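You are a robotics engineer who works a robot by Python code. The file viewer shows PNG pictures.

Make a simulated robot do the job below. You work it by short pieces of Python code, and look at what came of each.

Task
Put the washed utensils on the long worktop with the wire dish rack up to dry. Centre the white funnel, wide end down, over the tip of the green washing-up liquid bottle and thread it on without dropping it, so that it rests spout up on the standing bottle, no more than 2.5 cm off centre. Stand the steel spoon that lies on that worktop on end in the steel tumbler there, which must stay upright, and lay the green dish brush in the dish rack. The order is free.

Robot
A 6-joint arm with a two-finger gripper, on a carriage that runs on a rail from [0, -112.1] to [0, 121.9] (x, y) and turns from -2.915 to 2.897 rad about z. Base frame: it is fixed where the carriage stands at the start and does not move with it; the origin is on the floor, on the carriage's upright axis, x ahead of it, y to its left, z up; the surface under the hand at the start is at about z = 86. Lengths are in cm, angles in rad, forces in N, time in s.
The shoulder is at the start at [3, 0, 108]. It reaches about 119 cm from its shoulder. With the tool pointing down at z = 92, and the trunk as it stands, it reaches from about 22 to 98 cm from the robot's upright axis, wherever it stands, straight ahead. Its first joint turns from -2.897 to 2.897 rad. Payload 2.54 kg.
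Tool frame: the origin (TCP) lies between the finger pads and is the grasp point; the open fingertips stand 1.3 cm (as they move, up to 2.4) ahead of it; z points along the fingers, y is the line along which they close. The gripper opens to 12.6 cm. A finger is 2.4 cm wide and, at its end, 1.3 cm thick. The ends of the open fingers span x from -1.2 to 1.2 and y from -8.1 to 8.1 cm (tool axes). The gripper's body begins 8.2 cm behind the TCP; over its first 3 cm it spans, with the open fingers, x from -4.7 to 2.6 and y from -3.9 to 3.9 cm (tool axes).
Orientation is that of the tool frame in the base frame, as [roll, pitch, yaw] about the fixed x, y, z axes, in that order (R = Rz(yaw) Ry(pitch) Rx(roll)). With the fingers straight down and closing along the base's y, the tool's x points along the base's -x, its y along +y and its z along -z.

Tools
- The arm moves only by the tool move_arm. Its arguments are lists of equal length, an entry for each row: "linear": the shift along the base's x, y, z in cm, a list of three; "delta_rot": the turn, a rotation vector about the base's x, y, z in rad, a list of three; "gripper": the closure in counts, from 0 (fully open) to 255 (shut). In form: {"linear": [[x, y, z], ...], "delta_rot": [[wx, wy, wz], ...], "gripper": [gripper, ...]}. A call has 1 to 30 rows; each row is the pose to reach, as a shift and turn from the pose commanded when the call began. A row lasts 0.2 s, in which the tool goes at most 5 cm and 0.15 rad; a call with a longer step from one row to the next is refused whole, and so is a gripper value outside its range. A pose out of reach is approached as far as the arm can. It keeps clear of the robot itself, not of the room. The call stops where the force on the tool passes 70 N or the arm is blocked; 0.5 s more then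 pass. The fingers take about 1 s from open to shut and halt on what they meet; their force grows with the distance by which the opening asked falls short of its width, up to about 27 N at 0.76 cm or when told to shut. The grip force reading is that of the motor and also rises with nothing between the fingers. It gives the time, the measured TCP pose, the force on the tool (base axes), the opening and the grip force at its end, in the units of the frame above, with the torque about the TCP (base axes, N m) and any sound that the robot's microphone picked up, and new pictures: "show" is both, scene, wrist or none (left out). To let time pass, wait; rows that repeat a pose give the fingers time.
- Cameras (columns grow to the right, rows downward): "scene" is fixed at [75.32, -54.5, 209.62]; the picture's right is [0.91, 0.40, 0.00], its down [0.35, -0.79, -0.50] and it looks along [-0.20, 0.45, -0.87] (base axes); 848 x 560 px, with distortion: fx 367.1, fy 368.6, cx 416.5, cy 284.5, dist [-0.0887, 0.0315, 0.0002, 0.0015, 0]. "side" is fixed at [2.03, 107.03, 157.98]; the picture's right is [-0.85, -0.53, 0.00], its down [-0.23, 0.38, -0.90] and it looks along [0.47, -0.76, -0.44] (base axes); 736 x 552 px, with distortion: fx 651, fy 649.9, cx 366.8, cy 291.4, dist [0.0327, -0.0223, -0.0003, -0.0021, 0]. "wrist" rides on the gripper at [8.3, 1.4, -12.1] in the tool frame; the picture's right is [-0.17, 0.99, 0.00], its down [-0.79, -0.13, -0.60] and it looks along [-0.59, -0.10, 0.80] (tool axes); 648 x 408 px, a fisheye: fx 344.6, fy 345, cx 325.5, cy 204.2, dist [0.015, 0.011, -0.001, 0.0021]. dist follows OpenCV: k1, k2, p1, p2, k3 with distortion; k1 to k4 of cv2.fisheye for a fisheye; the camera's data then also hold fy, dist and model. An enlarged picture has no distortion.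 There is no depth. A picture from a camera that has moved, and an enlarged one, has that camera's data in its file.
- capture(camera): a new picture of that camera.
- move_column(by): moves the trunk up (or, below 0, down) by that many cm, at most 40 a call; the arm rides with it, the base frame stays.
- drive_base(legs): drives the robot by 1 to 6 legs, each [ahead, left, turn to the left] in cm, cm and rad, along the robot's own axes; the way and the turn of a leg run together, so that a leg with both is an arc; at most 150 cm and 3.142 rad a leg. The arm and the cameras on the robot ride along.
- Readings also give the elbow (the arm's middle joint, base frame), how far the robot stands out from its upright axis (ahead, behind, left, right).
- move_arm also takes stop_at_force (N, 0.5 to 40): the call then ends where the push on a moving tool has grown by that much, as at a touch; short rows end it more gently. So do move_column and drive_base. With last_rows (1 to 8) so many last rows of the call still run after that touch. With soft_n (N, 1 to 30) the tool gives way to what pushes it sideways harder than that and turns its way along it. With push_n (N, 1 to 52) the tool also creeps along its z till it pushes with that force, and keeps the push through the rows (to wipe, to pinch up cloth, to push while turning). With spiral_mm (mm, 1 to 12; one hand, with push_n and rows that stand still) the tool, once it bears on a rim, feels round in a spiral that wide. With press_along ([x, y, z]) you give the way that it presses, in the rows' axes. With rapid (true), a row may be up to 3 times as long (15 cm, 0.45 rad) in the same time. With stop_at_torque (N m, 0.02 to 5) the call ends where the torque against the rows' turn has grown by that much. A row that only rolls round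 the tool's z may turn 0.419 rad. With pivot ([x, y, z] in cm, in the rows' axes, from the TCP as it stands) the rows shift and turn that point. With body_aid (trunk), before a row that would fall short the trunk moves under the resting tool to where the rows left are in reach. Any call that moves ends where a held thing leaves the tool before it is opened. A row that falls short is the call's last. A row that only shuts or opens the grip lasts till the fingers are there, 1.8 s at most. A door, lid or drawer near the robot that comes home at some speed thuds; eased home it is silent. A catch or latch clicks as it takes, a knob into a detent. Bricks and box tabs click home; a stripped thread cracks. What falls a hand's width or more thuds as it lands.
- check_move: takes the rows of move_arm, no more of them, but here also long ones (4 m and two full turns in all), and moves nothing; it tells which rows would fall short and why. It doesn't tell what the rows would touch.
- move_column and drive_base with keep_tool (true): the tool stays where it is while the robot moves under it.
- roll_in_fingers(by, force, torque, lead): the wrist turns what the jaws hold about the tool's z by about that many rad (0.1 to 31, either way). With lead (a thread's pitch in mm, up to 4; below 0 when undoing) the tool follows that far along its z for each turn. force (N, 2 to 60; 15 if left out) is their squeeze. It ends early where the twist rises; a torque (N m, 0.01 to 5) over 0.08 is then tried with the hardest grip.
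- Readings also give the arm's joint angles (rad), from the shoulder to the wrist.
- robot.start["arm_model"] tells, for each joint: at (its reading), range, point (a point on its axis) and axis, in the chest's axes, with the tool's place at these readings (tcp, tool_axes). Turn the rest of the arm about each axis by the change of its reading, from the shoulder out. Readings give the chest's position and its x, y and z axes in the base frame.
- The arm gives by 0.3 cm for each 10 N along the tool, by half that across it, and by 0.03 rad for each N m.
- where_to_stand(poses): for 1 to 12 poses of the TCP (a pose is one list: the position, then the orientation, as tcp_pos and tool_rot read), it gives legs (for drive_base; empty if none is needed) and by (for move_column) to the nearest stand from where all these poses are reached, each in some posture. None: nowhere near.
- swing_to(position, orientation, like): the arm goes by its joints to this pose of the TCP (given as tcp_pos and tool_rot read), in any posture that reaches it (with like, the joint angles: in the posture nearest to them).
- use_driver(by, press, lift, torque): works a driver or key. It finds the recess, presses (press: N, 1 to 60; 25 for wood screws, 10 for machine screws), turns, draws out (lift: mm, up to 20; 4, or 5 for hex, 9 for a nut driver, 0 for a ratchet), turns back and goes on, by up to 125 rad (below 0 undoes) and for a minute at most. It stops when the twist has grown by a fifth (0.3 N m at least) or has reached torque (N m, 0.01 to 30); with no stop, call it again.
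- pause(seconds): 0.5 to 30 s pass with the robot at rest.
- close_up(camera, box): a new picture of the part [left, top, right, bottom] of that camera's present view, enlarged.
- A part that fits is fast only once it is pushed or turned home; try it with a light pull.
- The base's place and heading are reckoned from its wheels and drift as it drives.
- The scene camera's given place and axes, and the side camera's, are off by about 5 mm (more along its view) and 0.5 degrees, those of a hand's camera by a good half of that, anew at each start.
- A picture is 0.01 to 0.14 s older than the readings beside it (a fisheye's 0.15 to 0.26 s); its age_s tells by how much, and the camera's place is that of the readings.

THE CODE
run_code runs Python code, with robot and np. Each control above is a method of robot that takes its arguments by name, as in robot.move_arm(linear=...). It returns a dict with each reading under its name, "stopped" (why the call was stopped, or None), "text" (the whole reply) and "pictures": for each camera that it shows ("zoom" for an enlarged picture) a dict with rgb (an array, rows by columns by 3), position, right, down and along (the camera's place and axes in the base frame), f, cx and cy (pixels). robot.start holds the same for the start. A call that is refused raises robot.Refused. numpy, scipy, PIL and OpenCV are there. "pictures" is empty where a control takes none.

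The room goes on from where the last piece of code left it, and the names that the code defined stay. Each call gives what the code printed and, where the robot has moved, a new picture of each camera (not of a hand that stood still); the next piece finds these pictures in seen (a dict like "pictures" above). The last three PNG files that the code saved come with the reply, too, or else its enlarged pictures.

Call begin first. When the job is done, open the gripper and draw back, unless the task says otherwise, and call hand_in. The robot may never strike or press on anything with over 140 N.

Request:
begin()

```text
The code runs in /workdir/runs/start0.
t: 0.0
tcp_pos: [46.94, -20.54, 141.13]
tool_rot: [-3.14, -0.002, -3.141]
force: [-0.3, 0.5, 0.5]
ft_torque: [-0.01, 0.02, -0.02]
gripper_width: 12.5
grasp_force: 0.0
joint angles: [0.438, -0.023, 0.0, 1.274, 0.0, 1.571, -0.436]
elbow: [2.14, 0.15, 152.92]
trunk travel left (down, up): [-30.0, 19.0]
robot x, y, heading: [-0.28, 0.13, -0.001]
stands out: [51.9, 23.8, 144.9, 135.1]
chest position: [0.03, 0.04, 108.01]
chest axes: [[1.0, 0.0, 0.0], [0.0, 1.0, 0.0], [0.0, 0.0, 1.0]]
at 0 s; pictures: scene, wrist, side
```

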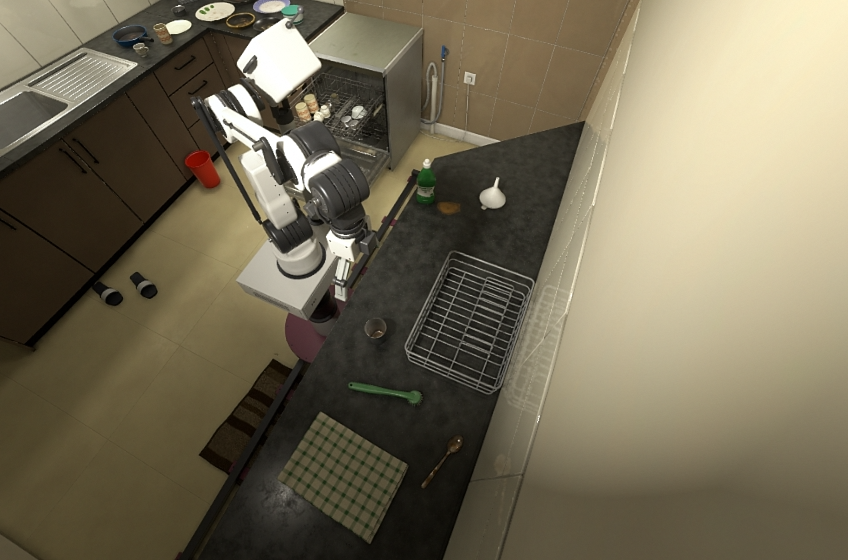

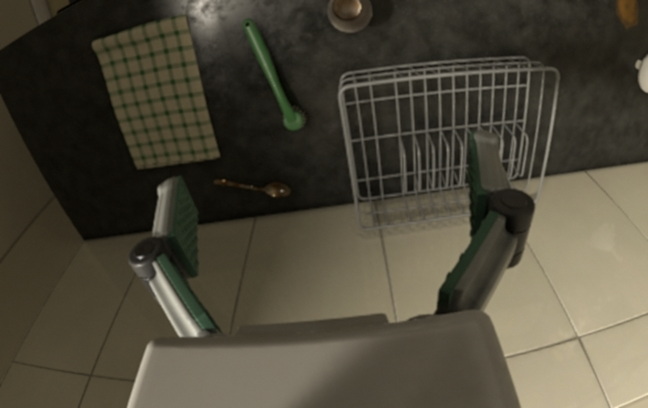

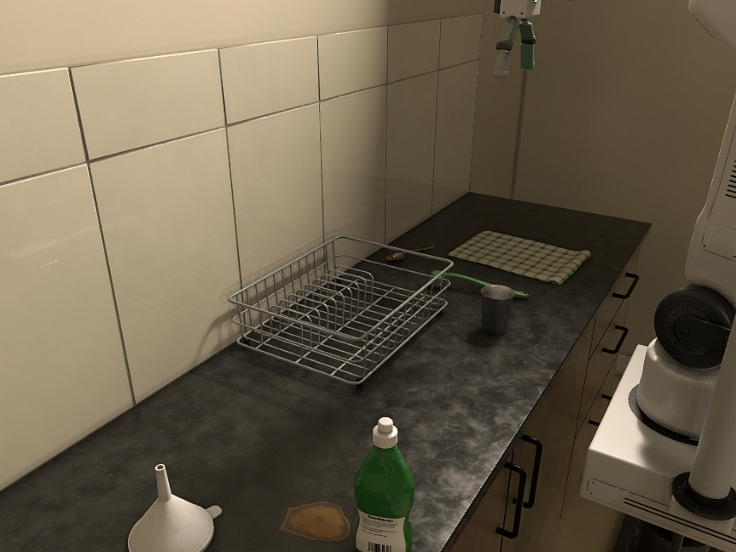

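```python
s=robot.start
print(s.keys())
for k,v in s.items():
    if k not in('pictures',): print(k, v)
for c,p in s['pictures'].items():
    print(c,{k:v for k,v in p.items() if k!='rgb'})
r=robot.close_up(camera='side',box=[100,400,440,552])
r=robot.close_up(camera='scene',box=[400,145,520,225])
r=robot.close_up(camera='scene',box=[330,300,510,500])
```

```text
dict_keys(['stopped', 'text', 't', 'tcp_pos', 'tool_rot', 'force', 'ft_torque', 'gripper_width', 'grasp_force', 'joint angles', 'elbow', 'trunk travel left (down, up)', 'robot x, y, heading', 'stands out', 'chest position', 'chest axes', 'pictures', 'arm_model'])
stopped None
text t: 0.0
tcp_pos: [46.94, -20.54, 141.13]
tool_rot: [-3.14, -0.002, -3.141]
force: [-0.3, 0.5, 0.5]
ft_torque: [-0.01, 0.02, -0.02]
gripper_width: 12.5
grasp_force: 0.0
joint angles: [0.438, -0.023, 0.0, 1.274, 0.0, 1.571, -0.436]
elbow: [2.14, 0.15, 152.92]
trunk travel left (down, up): [-30.0, 19.0]
robot x, y, heading: [-0.28, 0.13, -0.001]
stands out: [51.9, 23.8, 144.9, 135.1]
chest position: [0.03, 0.04, 108.01]
chest axes: [[1.0, 0.0, 0.0], [0.0, 1.0, 0.0], [0.0, 0.0, 1.0]]
t 0.0
tcp_pos [46.94, -20.54, 141.13]
tool_rot [-3.14, -0.002, -3.141]
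force [-0.3, 0.5, 0.5]
ft_torque [-0.01, 0.02, -0.02]
gripper_width 12.5
grasp_force 0.0
joint angles [0.438, -0.023, 0.0, 1.274, 0.0, 1.571, -0.436]
elbow [2.14, 0.15, 152.92]
trunk travel left (down, up) [-30.0, 19.0]
robot x, y, heading [-0.28, 0.13, -0.001]
stands out [51.9, 23.8, 144.9, 135.1]
chest position [0.03, 0.04, 108.01]
chest axes [[1.0, 0.0, 0.0], [0.0, 1.0, 0.0], [0.0, 0.0, 1.0]]
arm_model {'at': [0.4372, -0.02251, 0.0, 1.27392, 0.0, 1.5708, -0.4372], 'range': [[-2.86234, 2.86234], [-0.90757, 1.46608], [0.0, 0.0], [0.48869, 2.9147], [-2.86234, 2.86234], [-2.00713, 2.00713], [-3.00197, 3.00197]], 'point': [[3.0, 0.0, -17.8], [3.0, 0.0, 0.0], [2.73, 0.13, 13.41], [2.09, 0.43, 44.71], [37.85, -16.29, 56.78], [46.91, -20.52, 56.78], [46.91, -20.52, 50.28]], 'axis': [[0.0, 0.0, -1.0], [0.0, 0.0, 0.0], [0.0, 0.0, 0.0], [0.0, 0.0, 0.0], [0.9059, -0.4235, 0.0], [0.4234, 0.9059, -0.0001], [0.0, -0.0001, -1.0]], 'slides': [False, False, False, False, False, False, False], 'tcp': [46.91, -20.53, 33.21], 'tool_axes': [[-1.0, 0.0001, 0.0], [0.0001, 1.0, -0.0001], [0.0, -0.0001, -1.0]]}
scene {'position': array([ 75.32, -54.5 , 209.62]), 'right': array([0.9148, 0.404 , 0.    ]), 'down': array([ 0.3509, -0.7945, -0.4957]), 'along': array([-0.2003,  0.4534, -0.8685]), 'f': 367.1, 'cx': 416.5, 'cy': 284.5, 'fy': 368.6, 'dist': array([-0.0887,  0.0315,  0.0002,  0.0015,  0.    ]), 'model': 'radial', 'age_s': 0.03}
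wrist {'position': array([ 38.52, -19.19, 153.31]), 'right': array([1.661e-01, 9.861e-01, 7.000e-04]), 'down': array([ 0.7898, -0.1335,  0.5987]), 'along': array([ 0.5905, -0.0989, -0.801 ]), 'f': 344.6, 'cx': 325.5, 'cy': 204.2, 'fy': 345.0, 'dist': array([ 0.015 ,  0.011 , -0.001 ,  0.0021]), 'model': 'fisheye', 'age_s': 0.253}
side {'position': array([  2.03, 107.03, 157.98]), 'right': array([-0.8511, -0.525 ,  0.    ]), 'down': array([-0.2332,  0.378 , -0.896 ]), 'along': array([ 0.4704, -0.7625, -0.4441]), 'f': 651.0, 'cx': 366.8, 'cy': 291.4, 'fy': 649.9, 'dist': array([ 0.0327, -0.0223, -0.0003, -0.0021,  0.    ]), 'model': 'radial', 'age_s': 0.025}
at 0 s; pictures: 002_zoom.png, 003_zoom.png, 004_zoom.png
```

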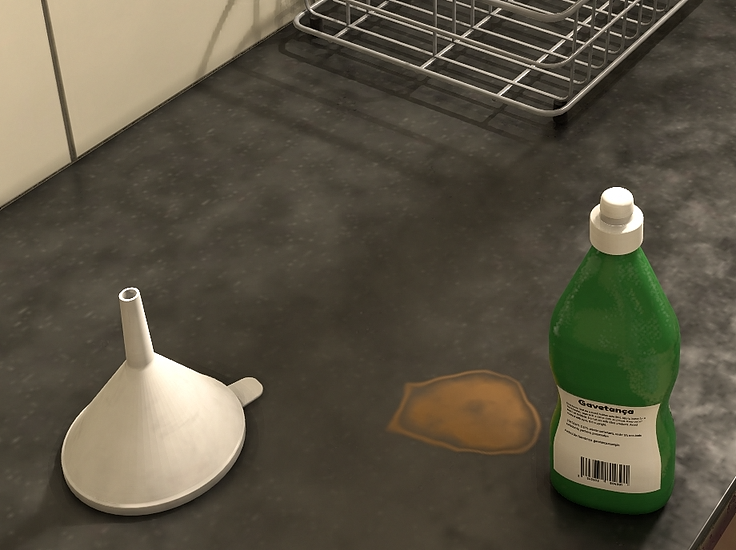

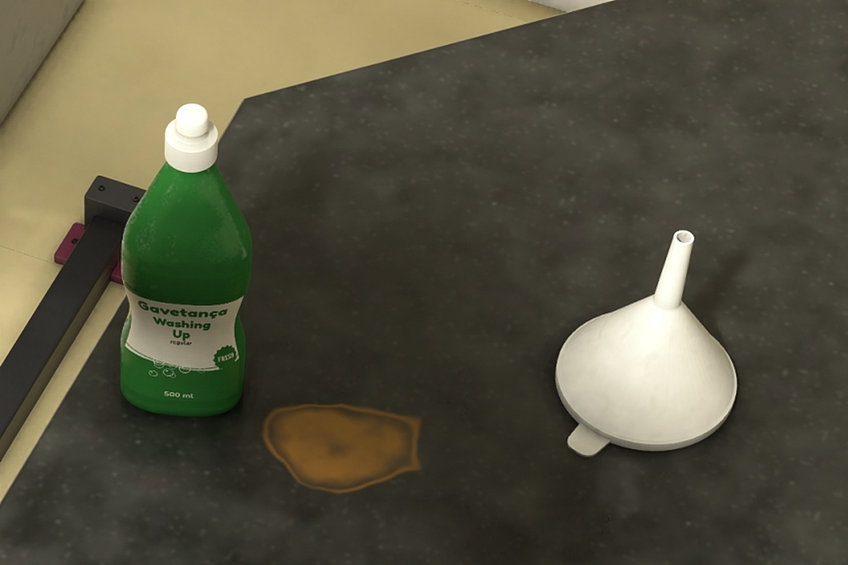

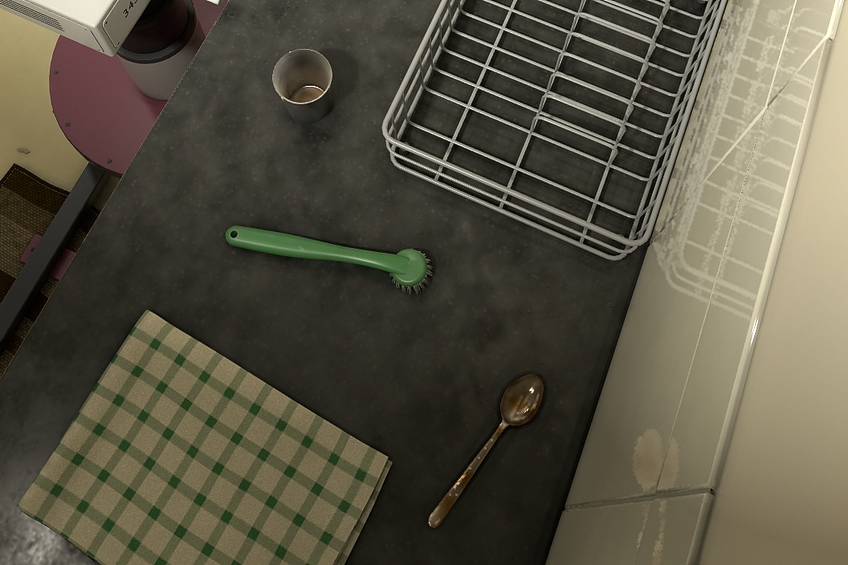

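```python
import cv2
from scipy.spatial.transform import Rotation as Rot
from PIL import Image
np.set_printoptions(precision=2,suppress=True)
def Kof(p): return np.array([[p['f'],0,p['cx']],[0,p.get('fy',p['f']),p['cy']],[0,0,1.]])
def ray(p,u,v):
    K=Kof(p); pt=np.array([[[u,v]]],float)
    d=p.get('dist',None)
    if d is None: n=np.array([(u-p['cx'])/K[0,0],(v-p['cy'])/K[1,1]])
    elif p.get('model')=='fisheye': n=cv2.fisheye.undistortPoints(pt,K,np.array(d,float))[0,0]
    else: n=cv2.undistortPointsIter(pt,K,np.array(d,float),None,None,(3,100,1e-9))[0,0]
    r=n[0]*np.array(p['right'])+n[1]*np.array(p['down'])+np.array(p['along'])
    return np.array(p['position'],float), r/np.linalg.norm(r)
def onz(p,u,v,z):
    o,d=ray(p,u,v); return o+d*(z-o[2])/d[2]
def proj(p,X):
    X=np.atleast_2d(np.array(X,float))-p['position']
    c=np.stack([X@p['right'],X@p['down'],X@p['along']],1)
    K=Kof(p); d=p.get('dist',None)
    if d is None: return c[:,:2]/c[:,2:]*[K[0,0],K[1,1]]+[K[0,2],K[1,2]]
    if p.get('model')=='fisheye': return cv2.fisheye.projectPoints(c[None],np.zeros(3),np.zeros(3),K,np.array(d,float))[0][0]
    return cv2.projectPoints(c,np.zeros(3),np.zeros(3),K,np.array(d,float))[0][:,0]
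def tri(*obs):
    A=np.zeros((3,3));b=np.zeros(3);rs=[]
    for p,u,v in obs:
        o,d=ray(p,u,v);M=np.eye(3)-np.outer(d,d);A+=M;b+=M@o;rs.append((o,M))
    X=np.linalg.solve(A,b)
    return X,[round(float(np.linalg.norm(M@(X-o))),2) for o,M in rs]
def zoom(cam,box):
    return robot.close_up(camera=cam,box=box)['pictures']['zoom']
z1=zoom('side',[100,400,440,552]); z2=zoom('scene',[400,145,520,225]); z3=zoom('scene',[330,300,510,500])
print({k:v for k,v in z1.items() if k!='rgb'})
print('bottle top',tri((z1,617,195),(z2,192,112)))
print('funnel top',tri((z1,129,294),(z2,684,237)))
print('funnel tab',tri((z1,252,386),(z2,584,445)))
print('stain corner',tri((z1,388,428),(z2,421,418)))
z4=zoom('side',[370,215,600,345])
```

```text
{'position': array([  2.03, 107.03, 157.98]), 'right': array([-0.85, -0.53,  0.  ]), 'down': array([-0.23,  0.38, -0.9 ]), 'along': array([ 0.47, -0.76, -0.44]), 'f': 1417.9, 'cx': 576.4, 'cy': -87.0, 'age_s': 0.025}
bottle top (array([ 33.27,  51.59, 108.94]), [0.27, 0.27])
funnel top (array([60.34, 64.24, 98.83]), [0.08, 0.08])
funnel tab (array([58.41, 57.33, 86.5 ]), [0.12, 0.12])
stain corner (array([48.18, 55.34, 86.46]), [0.2, 0.2])
at 0 s; pictures: 006_zoom.png, 007_zoom.png, 008_zoom.png
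```

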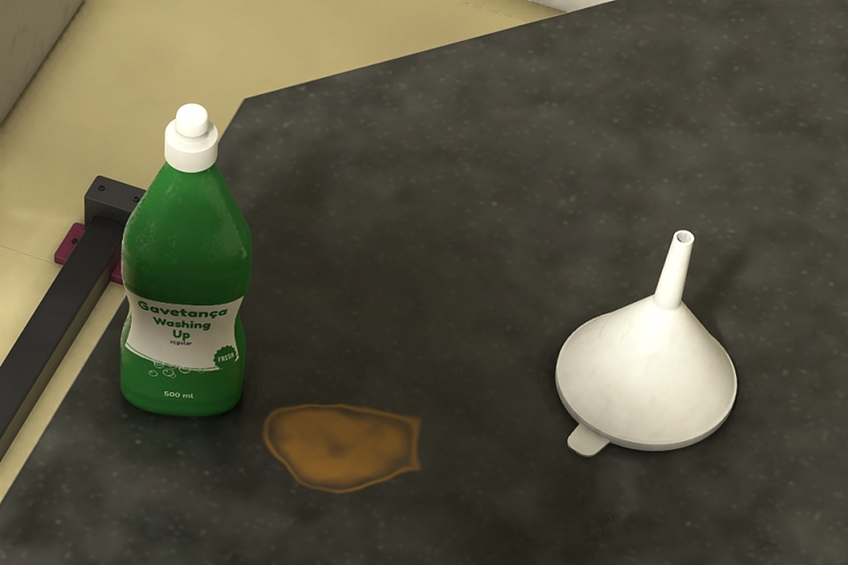

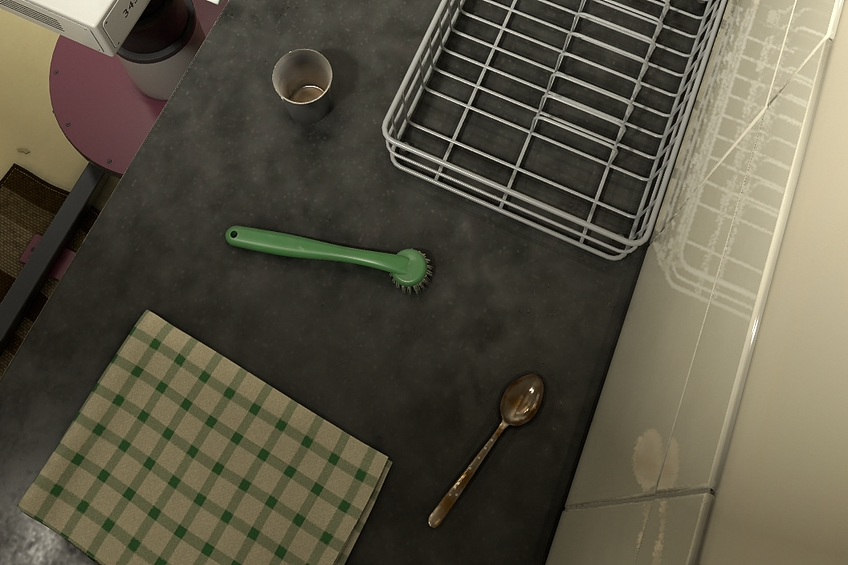

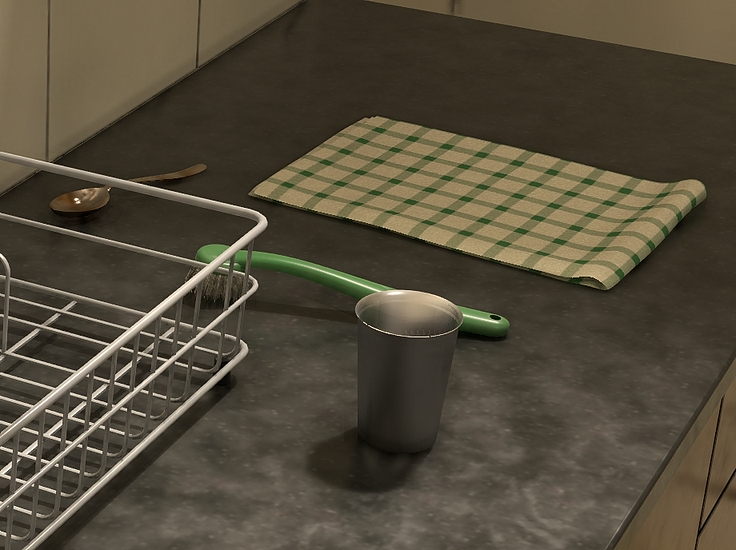

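```python
print('tumbler rim c',tri((z4,409,314),(z3,302,76)))
print('brush hole',tri((z4,495,318),(z3,234,235)))
print('brush head top',tri((z4,218,252),(z3,410,266)))
print('spoon handle end',tri((z4,205,167),(z3,432,525)))
print('spoon tip',tri((z4,51,207),(z3,537,375)))
print('towel corner',tri((z4,607,290),(z3,150,311)))
print('towel corner',tri((z4,250,194),(z3,391,459)))
print('rack corner',tri((z4,266,220),(z3,386,133)))
S=robot.start['pictures']
for nm,(u,v) in dict(a=(405,350),b=(492,394),c=(535,281),d=(451,251)).items():
    print(nm,onz(S['scene'],u,v,97))
print('wall',onz(z3,548,560,86.3),onz(z3,640,258,86.3), onz(S['scene'],583,123,86.3))
print('front',onz(z3,225,5,86.3),onz(z3,5,370,86.3), onz(S['scene'],434,159,86.3))
Xs=tri((z4,409,314),(z3,302,76))[0]
print(onz(z3,272,76,Xs[2]),onz(z3,333,76,Xs[2]))
z5=zoom('scene',[395,240,545,400]); z6=zoom('side',[215,220,465,400]); z7=zoom('scene',[410,425,490,500])
```

```text
tumbler rim c (array([ 43.64, -15.49,  95.32]), [0.6, 0.6])
brush hole (array([ 43.32, -34.55,  87.04]), [0.7, 0.7])
brush head top (array([ 64.48, -29.7 ,  89.25]), [0.66, 0.66])
spoon handle end (array([ 77.2 , -52.99,  85.55]), [0.47, 0.47])
spoon tip (array([ 82.39, -34.48,  87.18]), [0.69, 0.69])
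towel corner (array([ 38.2 , -46.25,  85.92]), [0.59, 0.59])
towel corner (array([ 70.66, -48.94,  85.83]), [0.6, 0.6])
rack corner (array([ 56.29, -18.91,  97.99]), [0.31, 0.31])
a [ 55.72 -19.3   97.  ]
b [ 85.84 -21.42  97.  ]
c [87.56 22.74 97.  ]
d [55.33 22.6  97.  ]
wall [ 89.2  -51.21  86.3 ] [ 88.6 -17.3  86.3] [ 88.43 137.13  86.3 ]
front [26.04 -7.51 86.3 ] [ 25.94 -58.75  86.3 ] [26.36 77.33 86.3 ]
[ 39.7  -17.18  95.32] [ 46.54 -14.16  95.32]
at 0 s; pictures: 009_zoom.png, 010_zoom.png, 011_zoom.png
```

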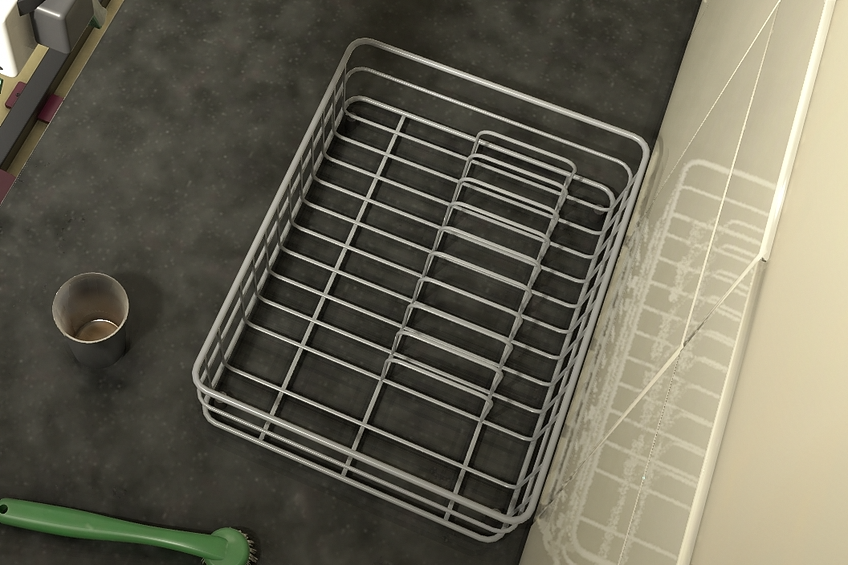

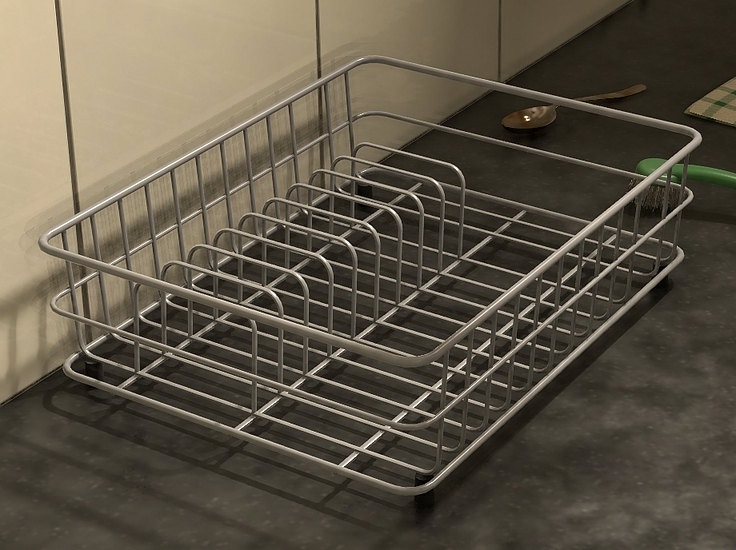

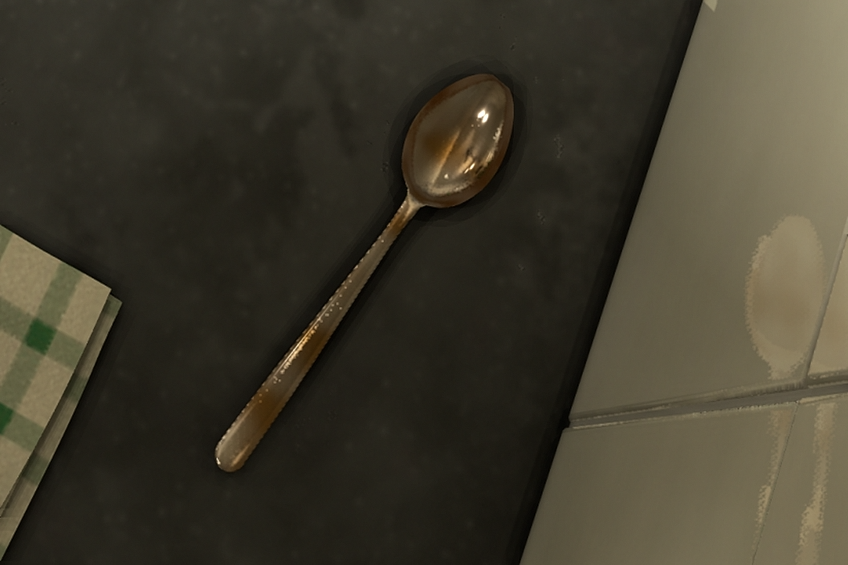

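```python
state={'r':robot.start,'g':0}
def Rm(rpy): return Rot.from_euler('xyz',rpy)
def cur():
    r=state['r']; return np.array(r['tcp_pos'],float), Rm(r['tool_rot'])
def brief(r):
    print({k:r.get(k) for k in ['t','tcp_pos','tool_rot','force','ft_torque','gripper_width','grasp_force','joint angles','elbow','robot x, y, heading','stopped']})
    t=r['text']
    for l in t.split('\n'):
        if not any(l.startswith(k) for k in ['t:','tcp_pos','tool_rot','force','ft_torque','gripper_width','grasp_force','joint angles','elbow','trunk travel','robot x','stands out','chest']): print('   >',l)
def Rdown(yaw): return Rot.from_euler('z',yaw)*Rot.from_matrix(np.diag([-1,1,-1.]))
def rows(p,R,step=3.0,rstep=0.1,g=None,ease=True,hold=0):
    p0,R0=cur()
    dp=np.zeros(3) if p is None else np.array(p,float)-p0
    w=np.zeros(3) if R is None else (R*R0.inv()).as_rotvec()
    n=int(max(1,np.ceil(np.linalg.norm(dp)/step),np.ceil(np.linalg.norm(w)/rstep)))
    if ease and n>=3:
        inc=np.array([0.35,0.7]+[1]*(n-1)+[0.7,0.35]); s=np.cumsum(inc)/inc.sum()
    else: s=np.arange(1,n+1)/n
    s=list(s)+[1.0]*hold
    g=state['g'] if g is None else g
    return dict(linear=[list(map(float,dp*a)) for a in s],delta_rot=[list(map(float,w*a)) for a in s],gripper=[int(g)]*len(s))
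def go(p=None,R=None,step=3.0,rstep=0.1,g=None,quiet=False,hold=0,ease=True,**kw):
    a=rows(p,R,step,rstep,g,ease=ease,hold=hold)
    if g is not None: state['g']=g
    n=len(a['linear']); L=np.array(a['linear']);W=np.array(a['delta_rot'])
    i=0
    while i<n:
        j=min(n,i+30)
        l0=L[i-1] if i else np.zeros(3); w0=W[i-1] if i else np.zeros(3)
        r=robot.move_arm(linear=(L[i:j]-l0).tolist(),delta_rot=(W[i:j]-w0).tolist(),gripper=a['gripper'][i:j],**kw)
        state['r']=r
        if r['stopped']: break
        i=j
    if not quiet: brief(r)
    return r
def chk(p,R):
    a=rows(p,R,step=10,rstep=0.3,ease=False)
    r=robot.check_move(**a); print(r['text']); return r
def grip(g,n=1):
    state['g']=g
    r=robot.move_arm(linear=[[0,0,0]]*n,delta_rot=[[0,0,0]]*n,gripper=[int(g)]*n); state['r']=r; brief(r); return r
def cap(cam='wrist'):
    return robot.capture(camera=cam)['pictures'][cam]
print(Rdown(0).as_euler('xyz'))
chk([55,-32,108],Rdown(0.225))
r=go([55,-32,108],Rdown(0.225))
```

```text
[3.14 0.   3.14]
every row is in reach
{'t': 3.6, 'tcp_pos': [55.01, -31.94, 108.01], 'tool_rot': [3.136, 0.001, -2.92], 'force': [0.4, -0.5, 0.3], 'ft_torque': [-0.02, 0.0, 0.03], 'gripper_width': 12.44, 'grasp_force': 0.0, 'joint angles': [0.553, 0.325, 0.0, 2.04, 0.003, 1.574, -0.775], 'elbow': [15.05, -7.4, 150.19], 'robot x, y, heading': [-0.28, 0.13, -0.001], 'stopped': None}
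   > joints allow a turn about the tool's z of: [3.665, -2.094]
at 4 s; pictures: scene, wrist, side
```

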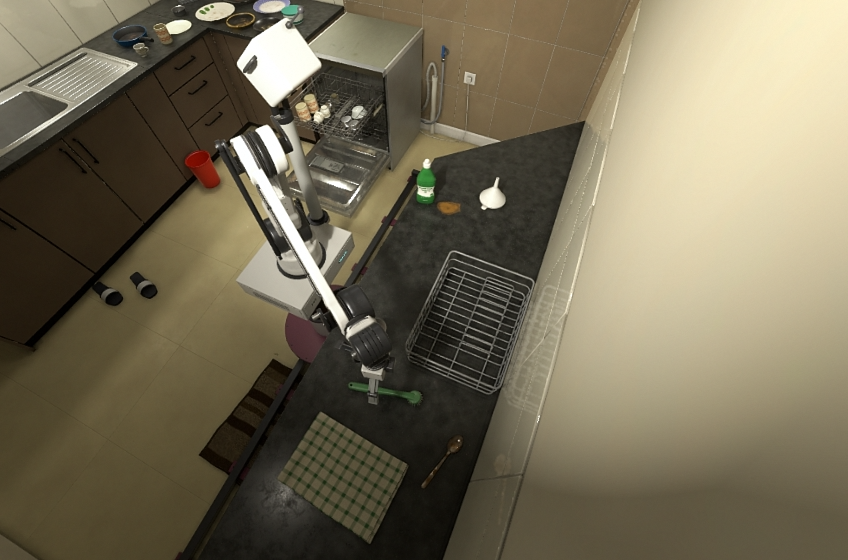

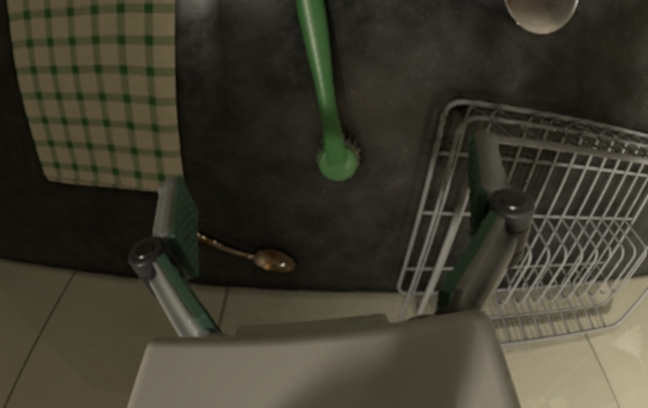

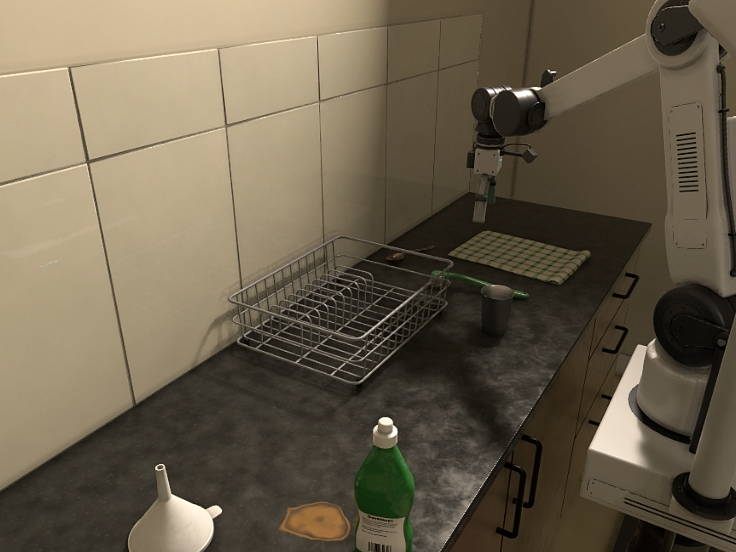

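```python
def save(p,name,scale=2,marks=None,crop=None):
    im=np.ascontiguousarray(p['rgb']).copy()
    im=cv2.resize(im,None,fx=scale,fy=scale,interpolation=cv2.INTER_CUBIC)
    if marks is not None:
        for u,v in proj(p,marks):
            cv2.drawMarker(im,(int(round((u+.5)*scale-.5)),int(round((v+.5)*scale-.5))),(255,0,0),cv2.MARKER_CROSS,9,1)
    Image.fromarray(im).save(name)
w1=cap(); w1z=zoom('wrist',[220,0,460,200])
za=zoom('side',[440,60,600,240])
r=go([38,-26,108],Rdown(0.0))
w2=cap(); w2z=zoom('wrist',[180,0,540,240])
```

```text
{'t': 6.1, 'tcp_pos': [37.99, -26.04, 108.0], 'tool_rot': [-3.129, 0.002, -3.138], 'force': [-0.1, -0.5, -0.8], 'ft_torque': [0.0, 0.02, 0.0], 'gripper_width': 12.46, 'grasp_force': 0.0, 'joint angles': [0.635, -0.047, 0.0, 2.107, -0.007, 1.564, -0.641], 'elbow': [1.4, 1.09, 152.52], 'robot x, y, heading': [-0.28, 0.13, -0.001], 'stopped': None}
   > joints allow a turn about the tool's z of: [3.491, -2.269]
at 6 s; pictures: scene, wrist, side, 016_zoom.png, 017_zoom.png, 020_zoom.png
```

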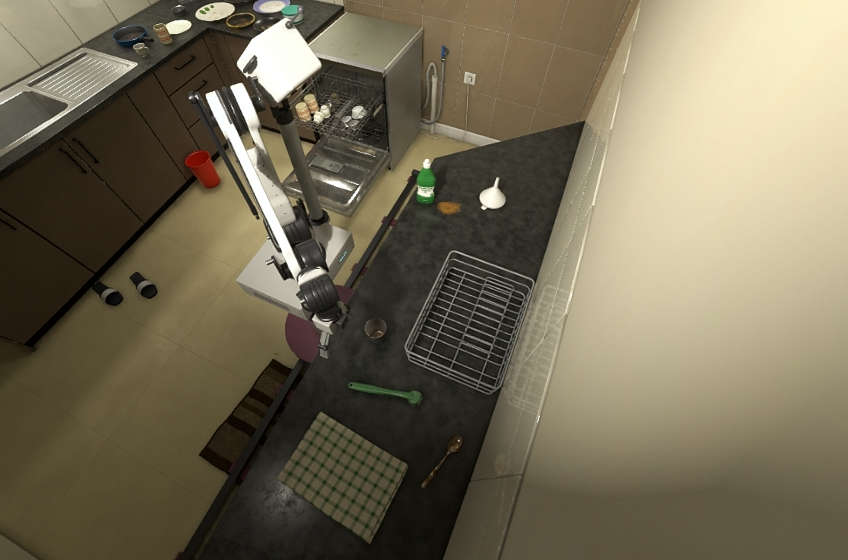

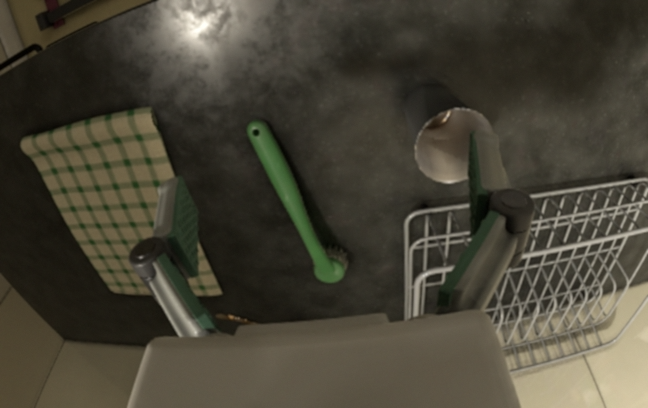

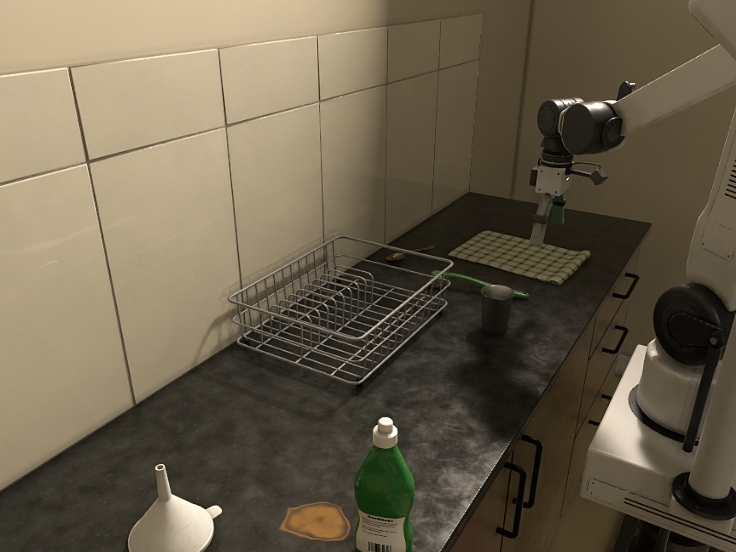

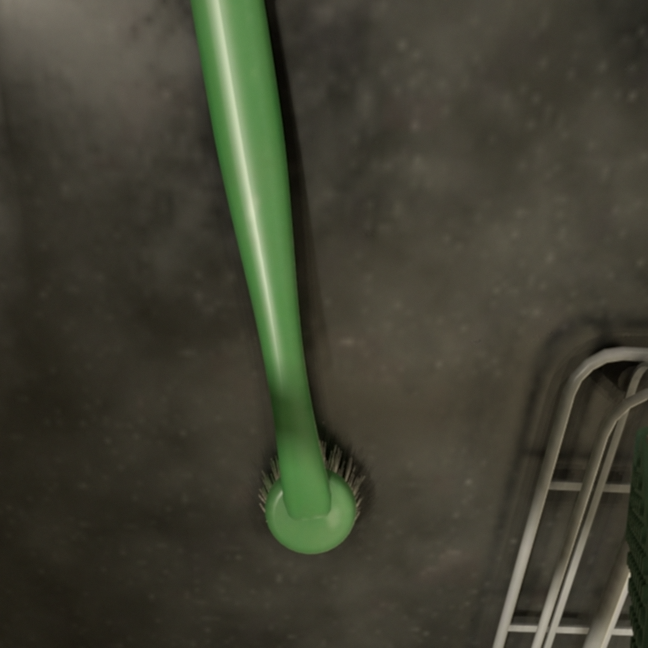

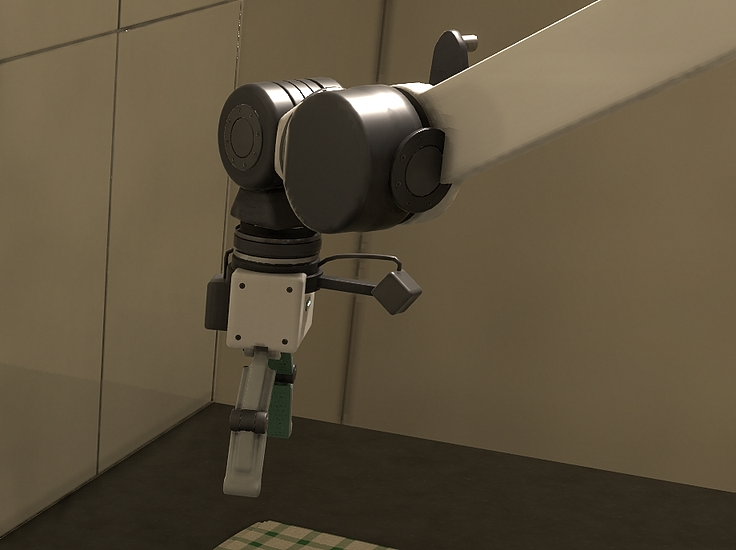

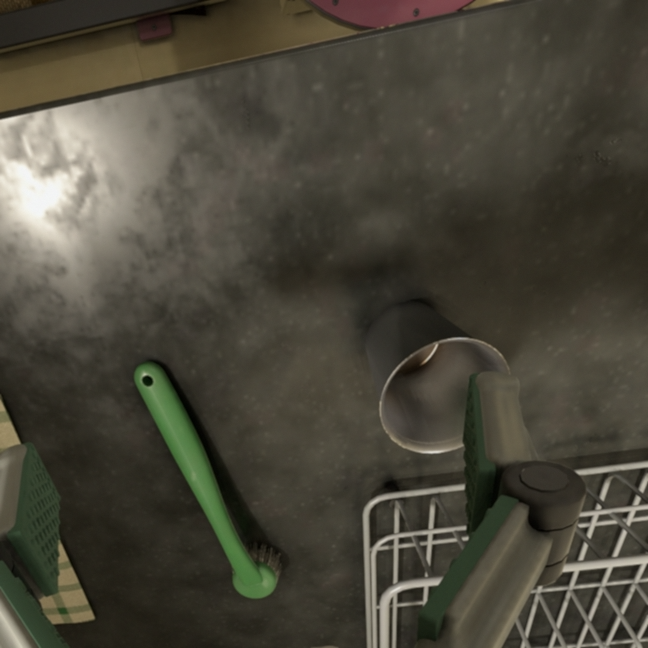

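```python
w0=robot.start['pictures']['wrist']
print('head',tri((w1z,311,513),(w2z,255,579)), tri((w1z,311,513),(w2z,255,579),(z4,218,252),(z3,410,266)))
print('hole',tri((w2z,147,380),(w0,248,24)),tri((w2z,147,380),(z3,234,235)),tri((w2z,147,380),(z4,495,318)), onz(w2z,147,380,87.3))
# brush axis samples
for u,v in [(230,10),(245,150),(265,260),(288,370),(302,460)]:
    print([onz(w1z,u,v,z) for z in (88,89,90)])
for u,v in [(160,405),(175,440),(200,485),(225,530)]:
    print([onz(w2z,u,v,z) for z in (88,89,90)])
zb=zoom('side',[420,255,540,345])
```

```text
head (array([ 65.01, -29.98,  87.5 ]), [0.07, 0.07]) (array([ 64.33, -29.86,  88.78]), [0.16, 0.52, 0.95, 0.5])
hole (array([ 43.69, -34.86,  86.24]), [0.01, 0.01]) (array([ 42.95, -34.66,  87.64]), [0.26, 0.26]) (array([ 43.84, -34.78,  86.58]), [0.27, 0.27]) [ 43.24 -34.56  87.3 ]
[array([ 46.22, -34.04,  88.  ]), array([ 46.23, -34.  ,  89.  ]), array([ 46.24, -33.95,  90.  ])]
[array([ 50.16, -33.45,  88.  ]), array([ 50.05, -33.42,  89.  ]), array([ 49.93, -33.39,  90.  ])]
[array([ 53.79, -32.58,  88.  ]), array([ 53.56, -32.58,  89.  ]), array([ 53.33, -32.58,  90.  ])]
[array([ 58.03, -31.44,  88.  ]), array([ 57.67, -31.48,  89.  ]), array([ 57.31, -31.51,  90.  ])]
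[array([ 62.08, -30.57,  88.  ]), array([ 61.59, -30.63,  89.  ]), array([ 61.11, -30.7 ,  90.  ])]
[array([ 45.  , -33.96,  88.  ]), array([ 44.52, -33.67,  89.  ]), array([ 44.03, -33.37,  90.  ])]
[array([ 48.08, -33.63,  88.  ]), array([ 47.5 , -33.34,  89.  ]), array([ 46.92, -33.06,  90.  ])]
[array([ 52.6 , -32.68,  88.  ]), array([ 51.88, -32.43,  89.  ]), array([ 51.16, -32.17,  90.  ])]
[array([ 57.78, -31.6 ,  88.  ]), array([ 56.9 , -31.38,  89.  ]), array([ 56.01, -31.16,  90.  ])]
at 6 s; pictures: 022_zoom.png
```

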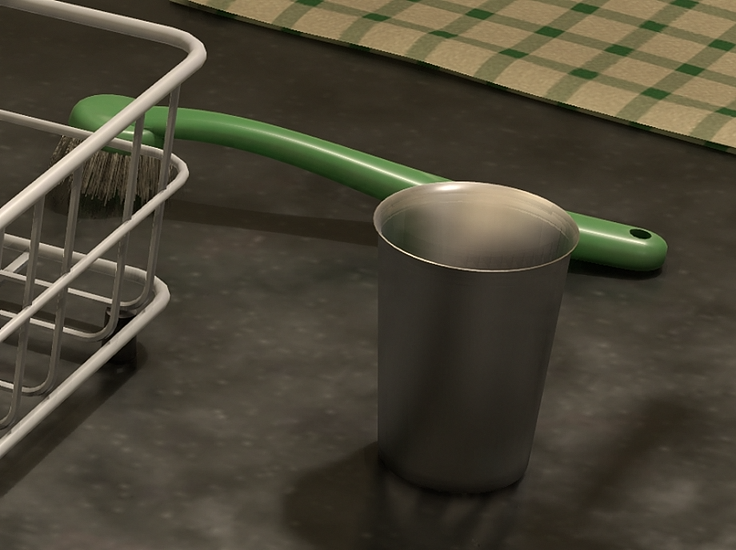

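```python
r=go([53.5,-32.55,104],Rdown(0.225),g=150)
r=go([53.5,-32.55,94],Rdown(0.225),step=2)
w3=cap(); save(w3,'a.png',marks=[[53.5,-32.55,88.3],[53.5,-32.55,94],[64.5,-29.9,89]])
zb=zoom('side',[420,235,540,325])
```

```text
{'t': 8.4, 'tcp_pos': [53.54, -32.49, 104.08], 'tool_rot': [3.133, -0.002, -2.917], 'force': [0.2, -0.1, 0.3], 'ft_torque': [-0.03, 0.0, -0.01], 'gripper_width': 5.13, 'grasp_force': 0.1, 'joint angles': [0.572, 0.354, 0.0, 2.142, 0.005, 1.58, -0.798], 'elbow': [16.2, -8.44, 149.92], 'robot x, y, heading': [-0.28, 0.13, -0.001], 'stopped': None}
   > joints allow a turn about the tool's z of: [3.665, -2.094]
{'t': 10.7, 'tcp_pos': [53.49, -32.69, 93.87], 'tool_rot': [-3.14, 0.002, -2.918], 'force': [0.7, -0.2, -0.4], 'ft_torque': [0.0, 0.01, 0.02], 'gripper_width': 5.07, 'grasp_force': 0.0, 'joint angles': [0.574, 0.501, 0.0, 2.375, 0.0, 1.569, -0.799], 'elbow': [21.1, -11.74, 147.02], 'robot x, y, heading': [-0.28, 0.13, -0.001], 'stopped': None}
   > joints allow a turn about the tool's z of: [3.665, -2.094]
at 11 s; pictures: scene, wrist, side, a.png
```

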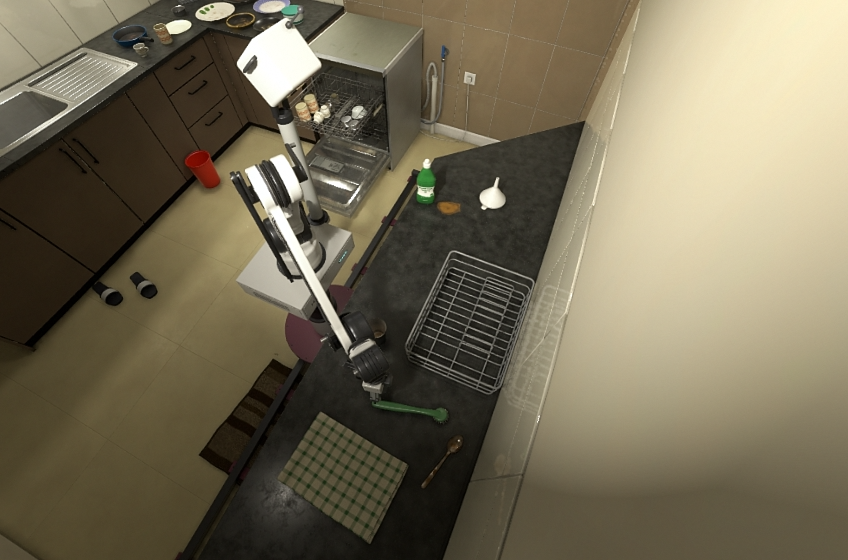

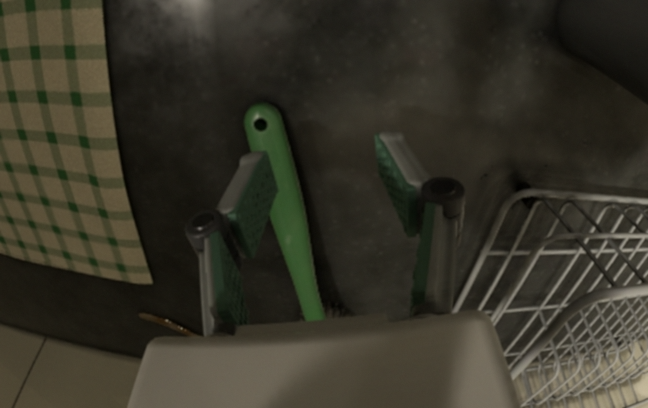

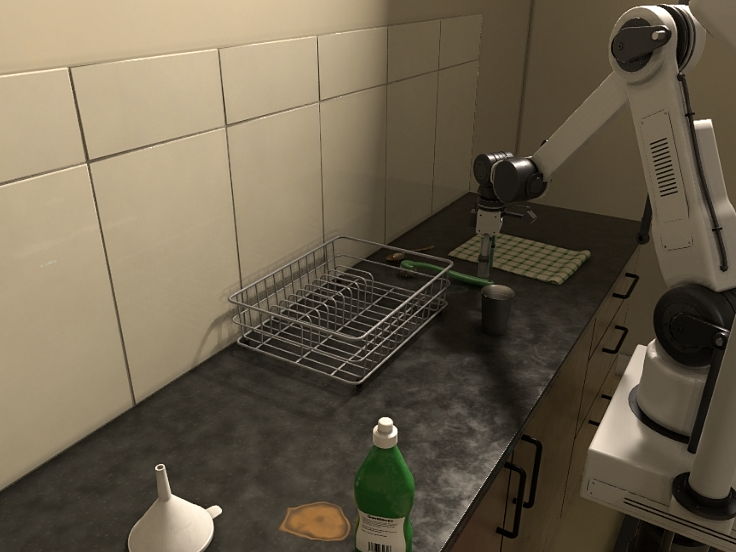

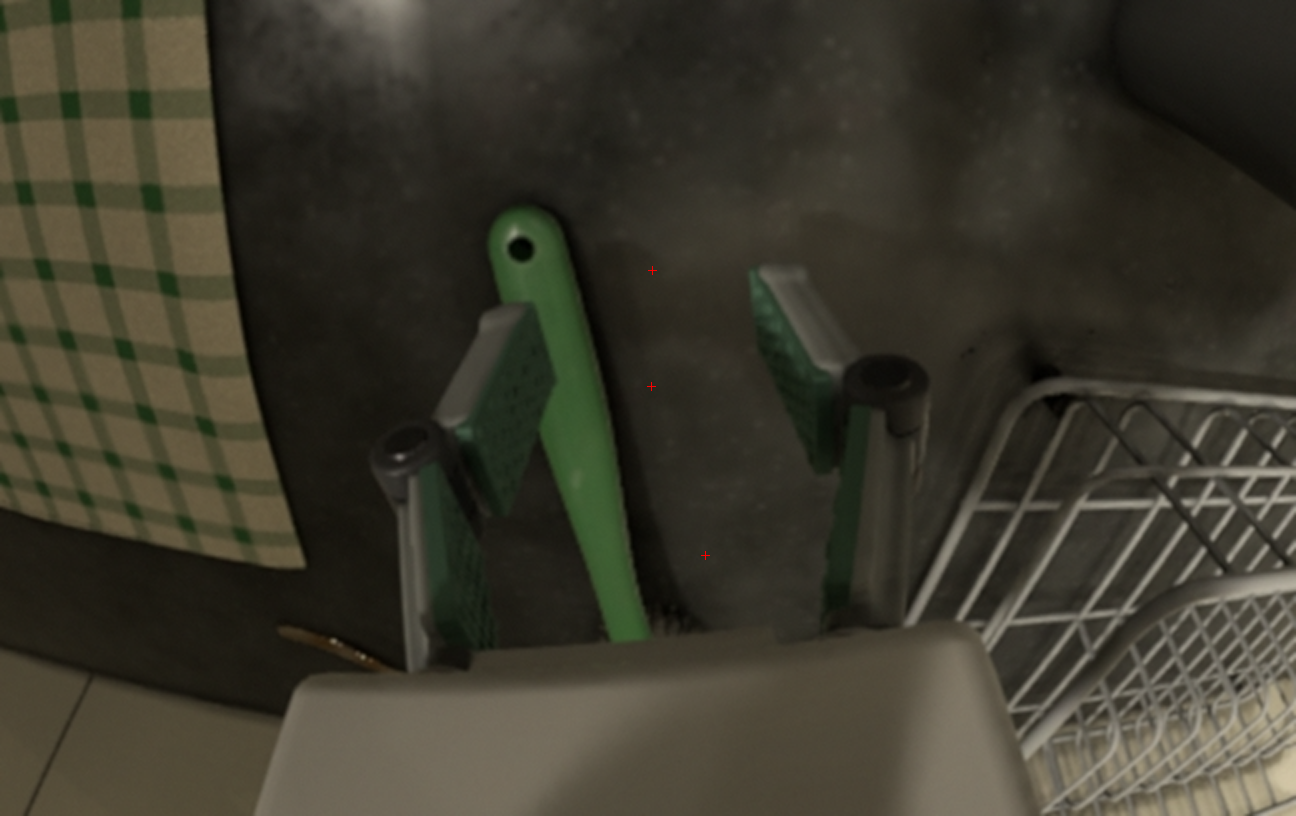

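```python
print('hole w3',onz(w3,260,124,87.2))
r=go([55,-33,104],Rdown(0.225))
w4=cap(); w4z=zoom('wrist',[200,40,440,280])
z8=zoom('scene',[330,300,510,500]); z9=zoom('side',[370,215,600,345])
```

```text
hole w3 [ 53.49 -36.45  87.2 ]
{'t': 12.7, 'tcp_pos': [54.97, -32.83, 104.13], 'tool_rot': [-3.14, 0.002, -2.918], 'force': [0.0, 0.4, -0.8], 'ft_torque': [0.03, 0.01, 0.0], 'gripper_width': 5.13, 'grasp_force': 0.0, 'joint angles': [0.565, 0.377, 0.0, 2.129, 0.0, 1.569, -0.791], 'elbow': [16.94, -8.91, 149.87], 'robot x, y, heading': [-0.28, 0.13, -0.001], 'stopped': None}
   > joints allow a turn about the tool's z of: [3.665, -2.094]
at 13 s; pictures: scene, wrist, side, 030_zoom.png, 031_zoom.png, 032_zoom.png
```

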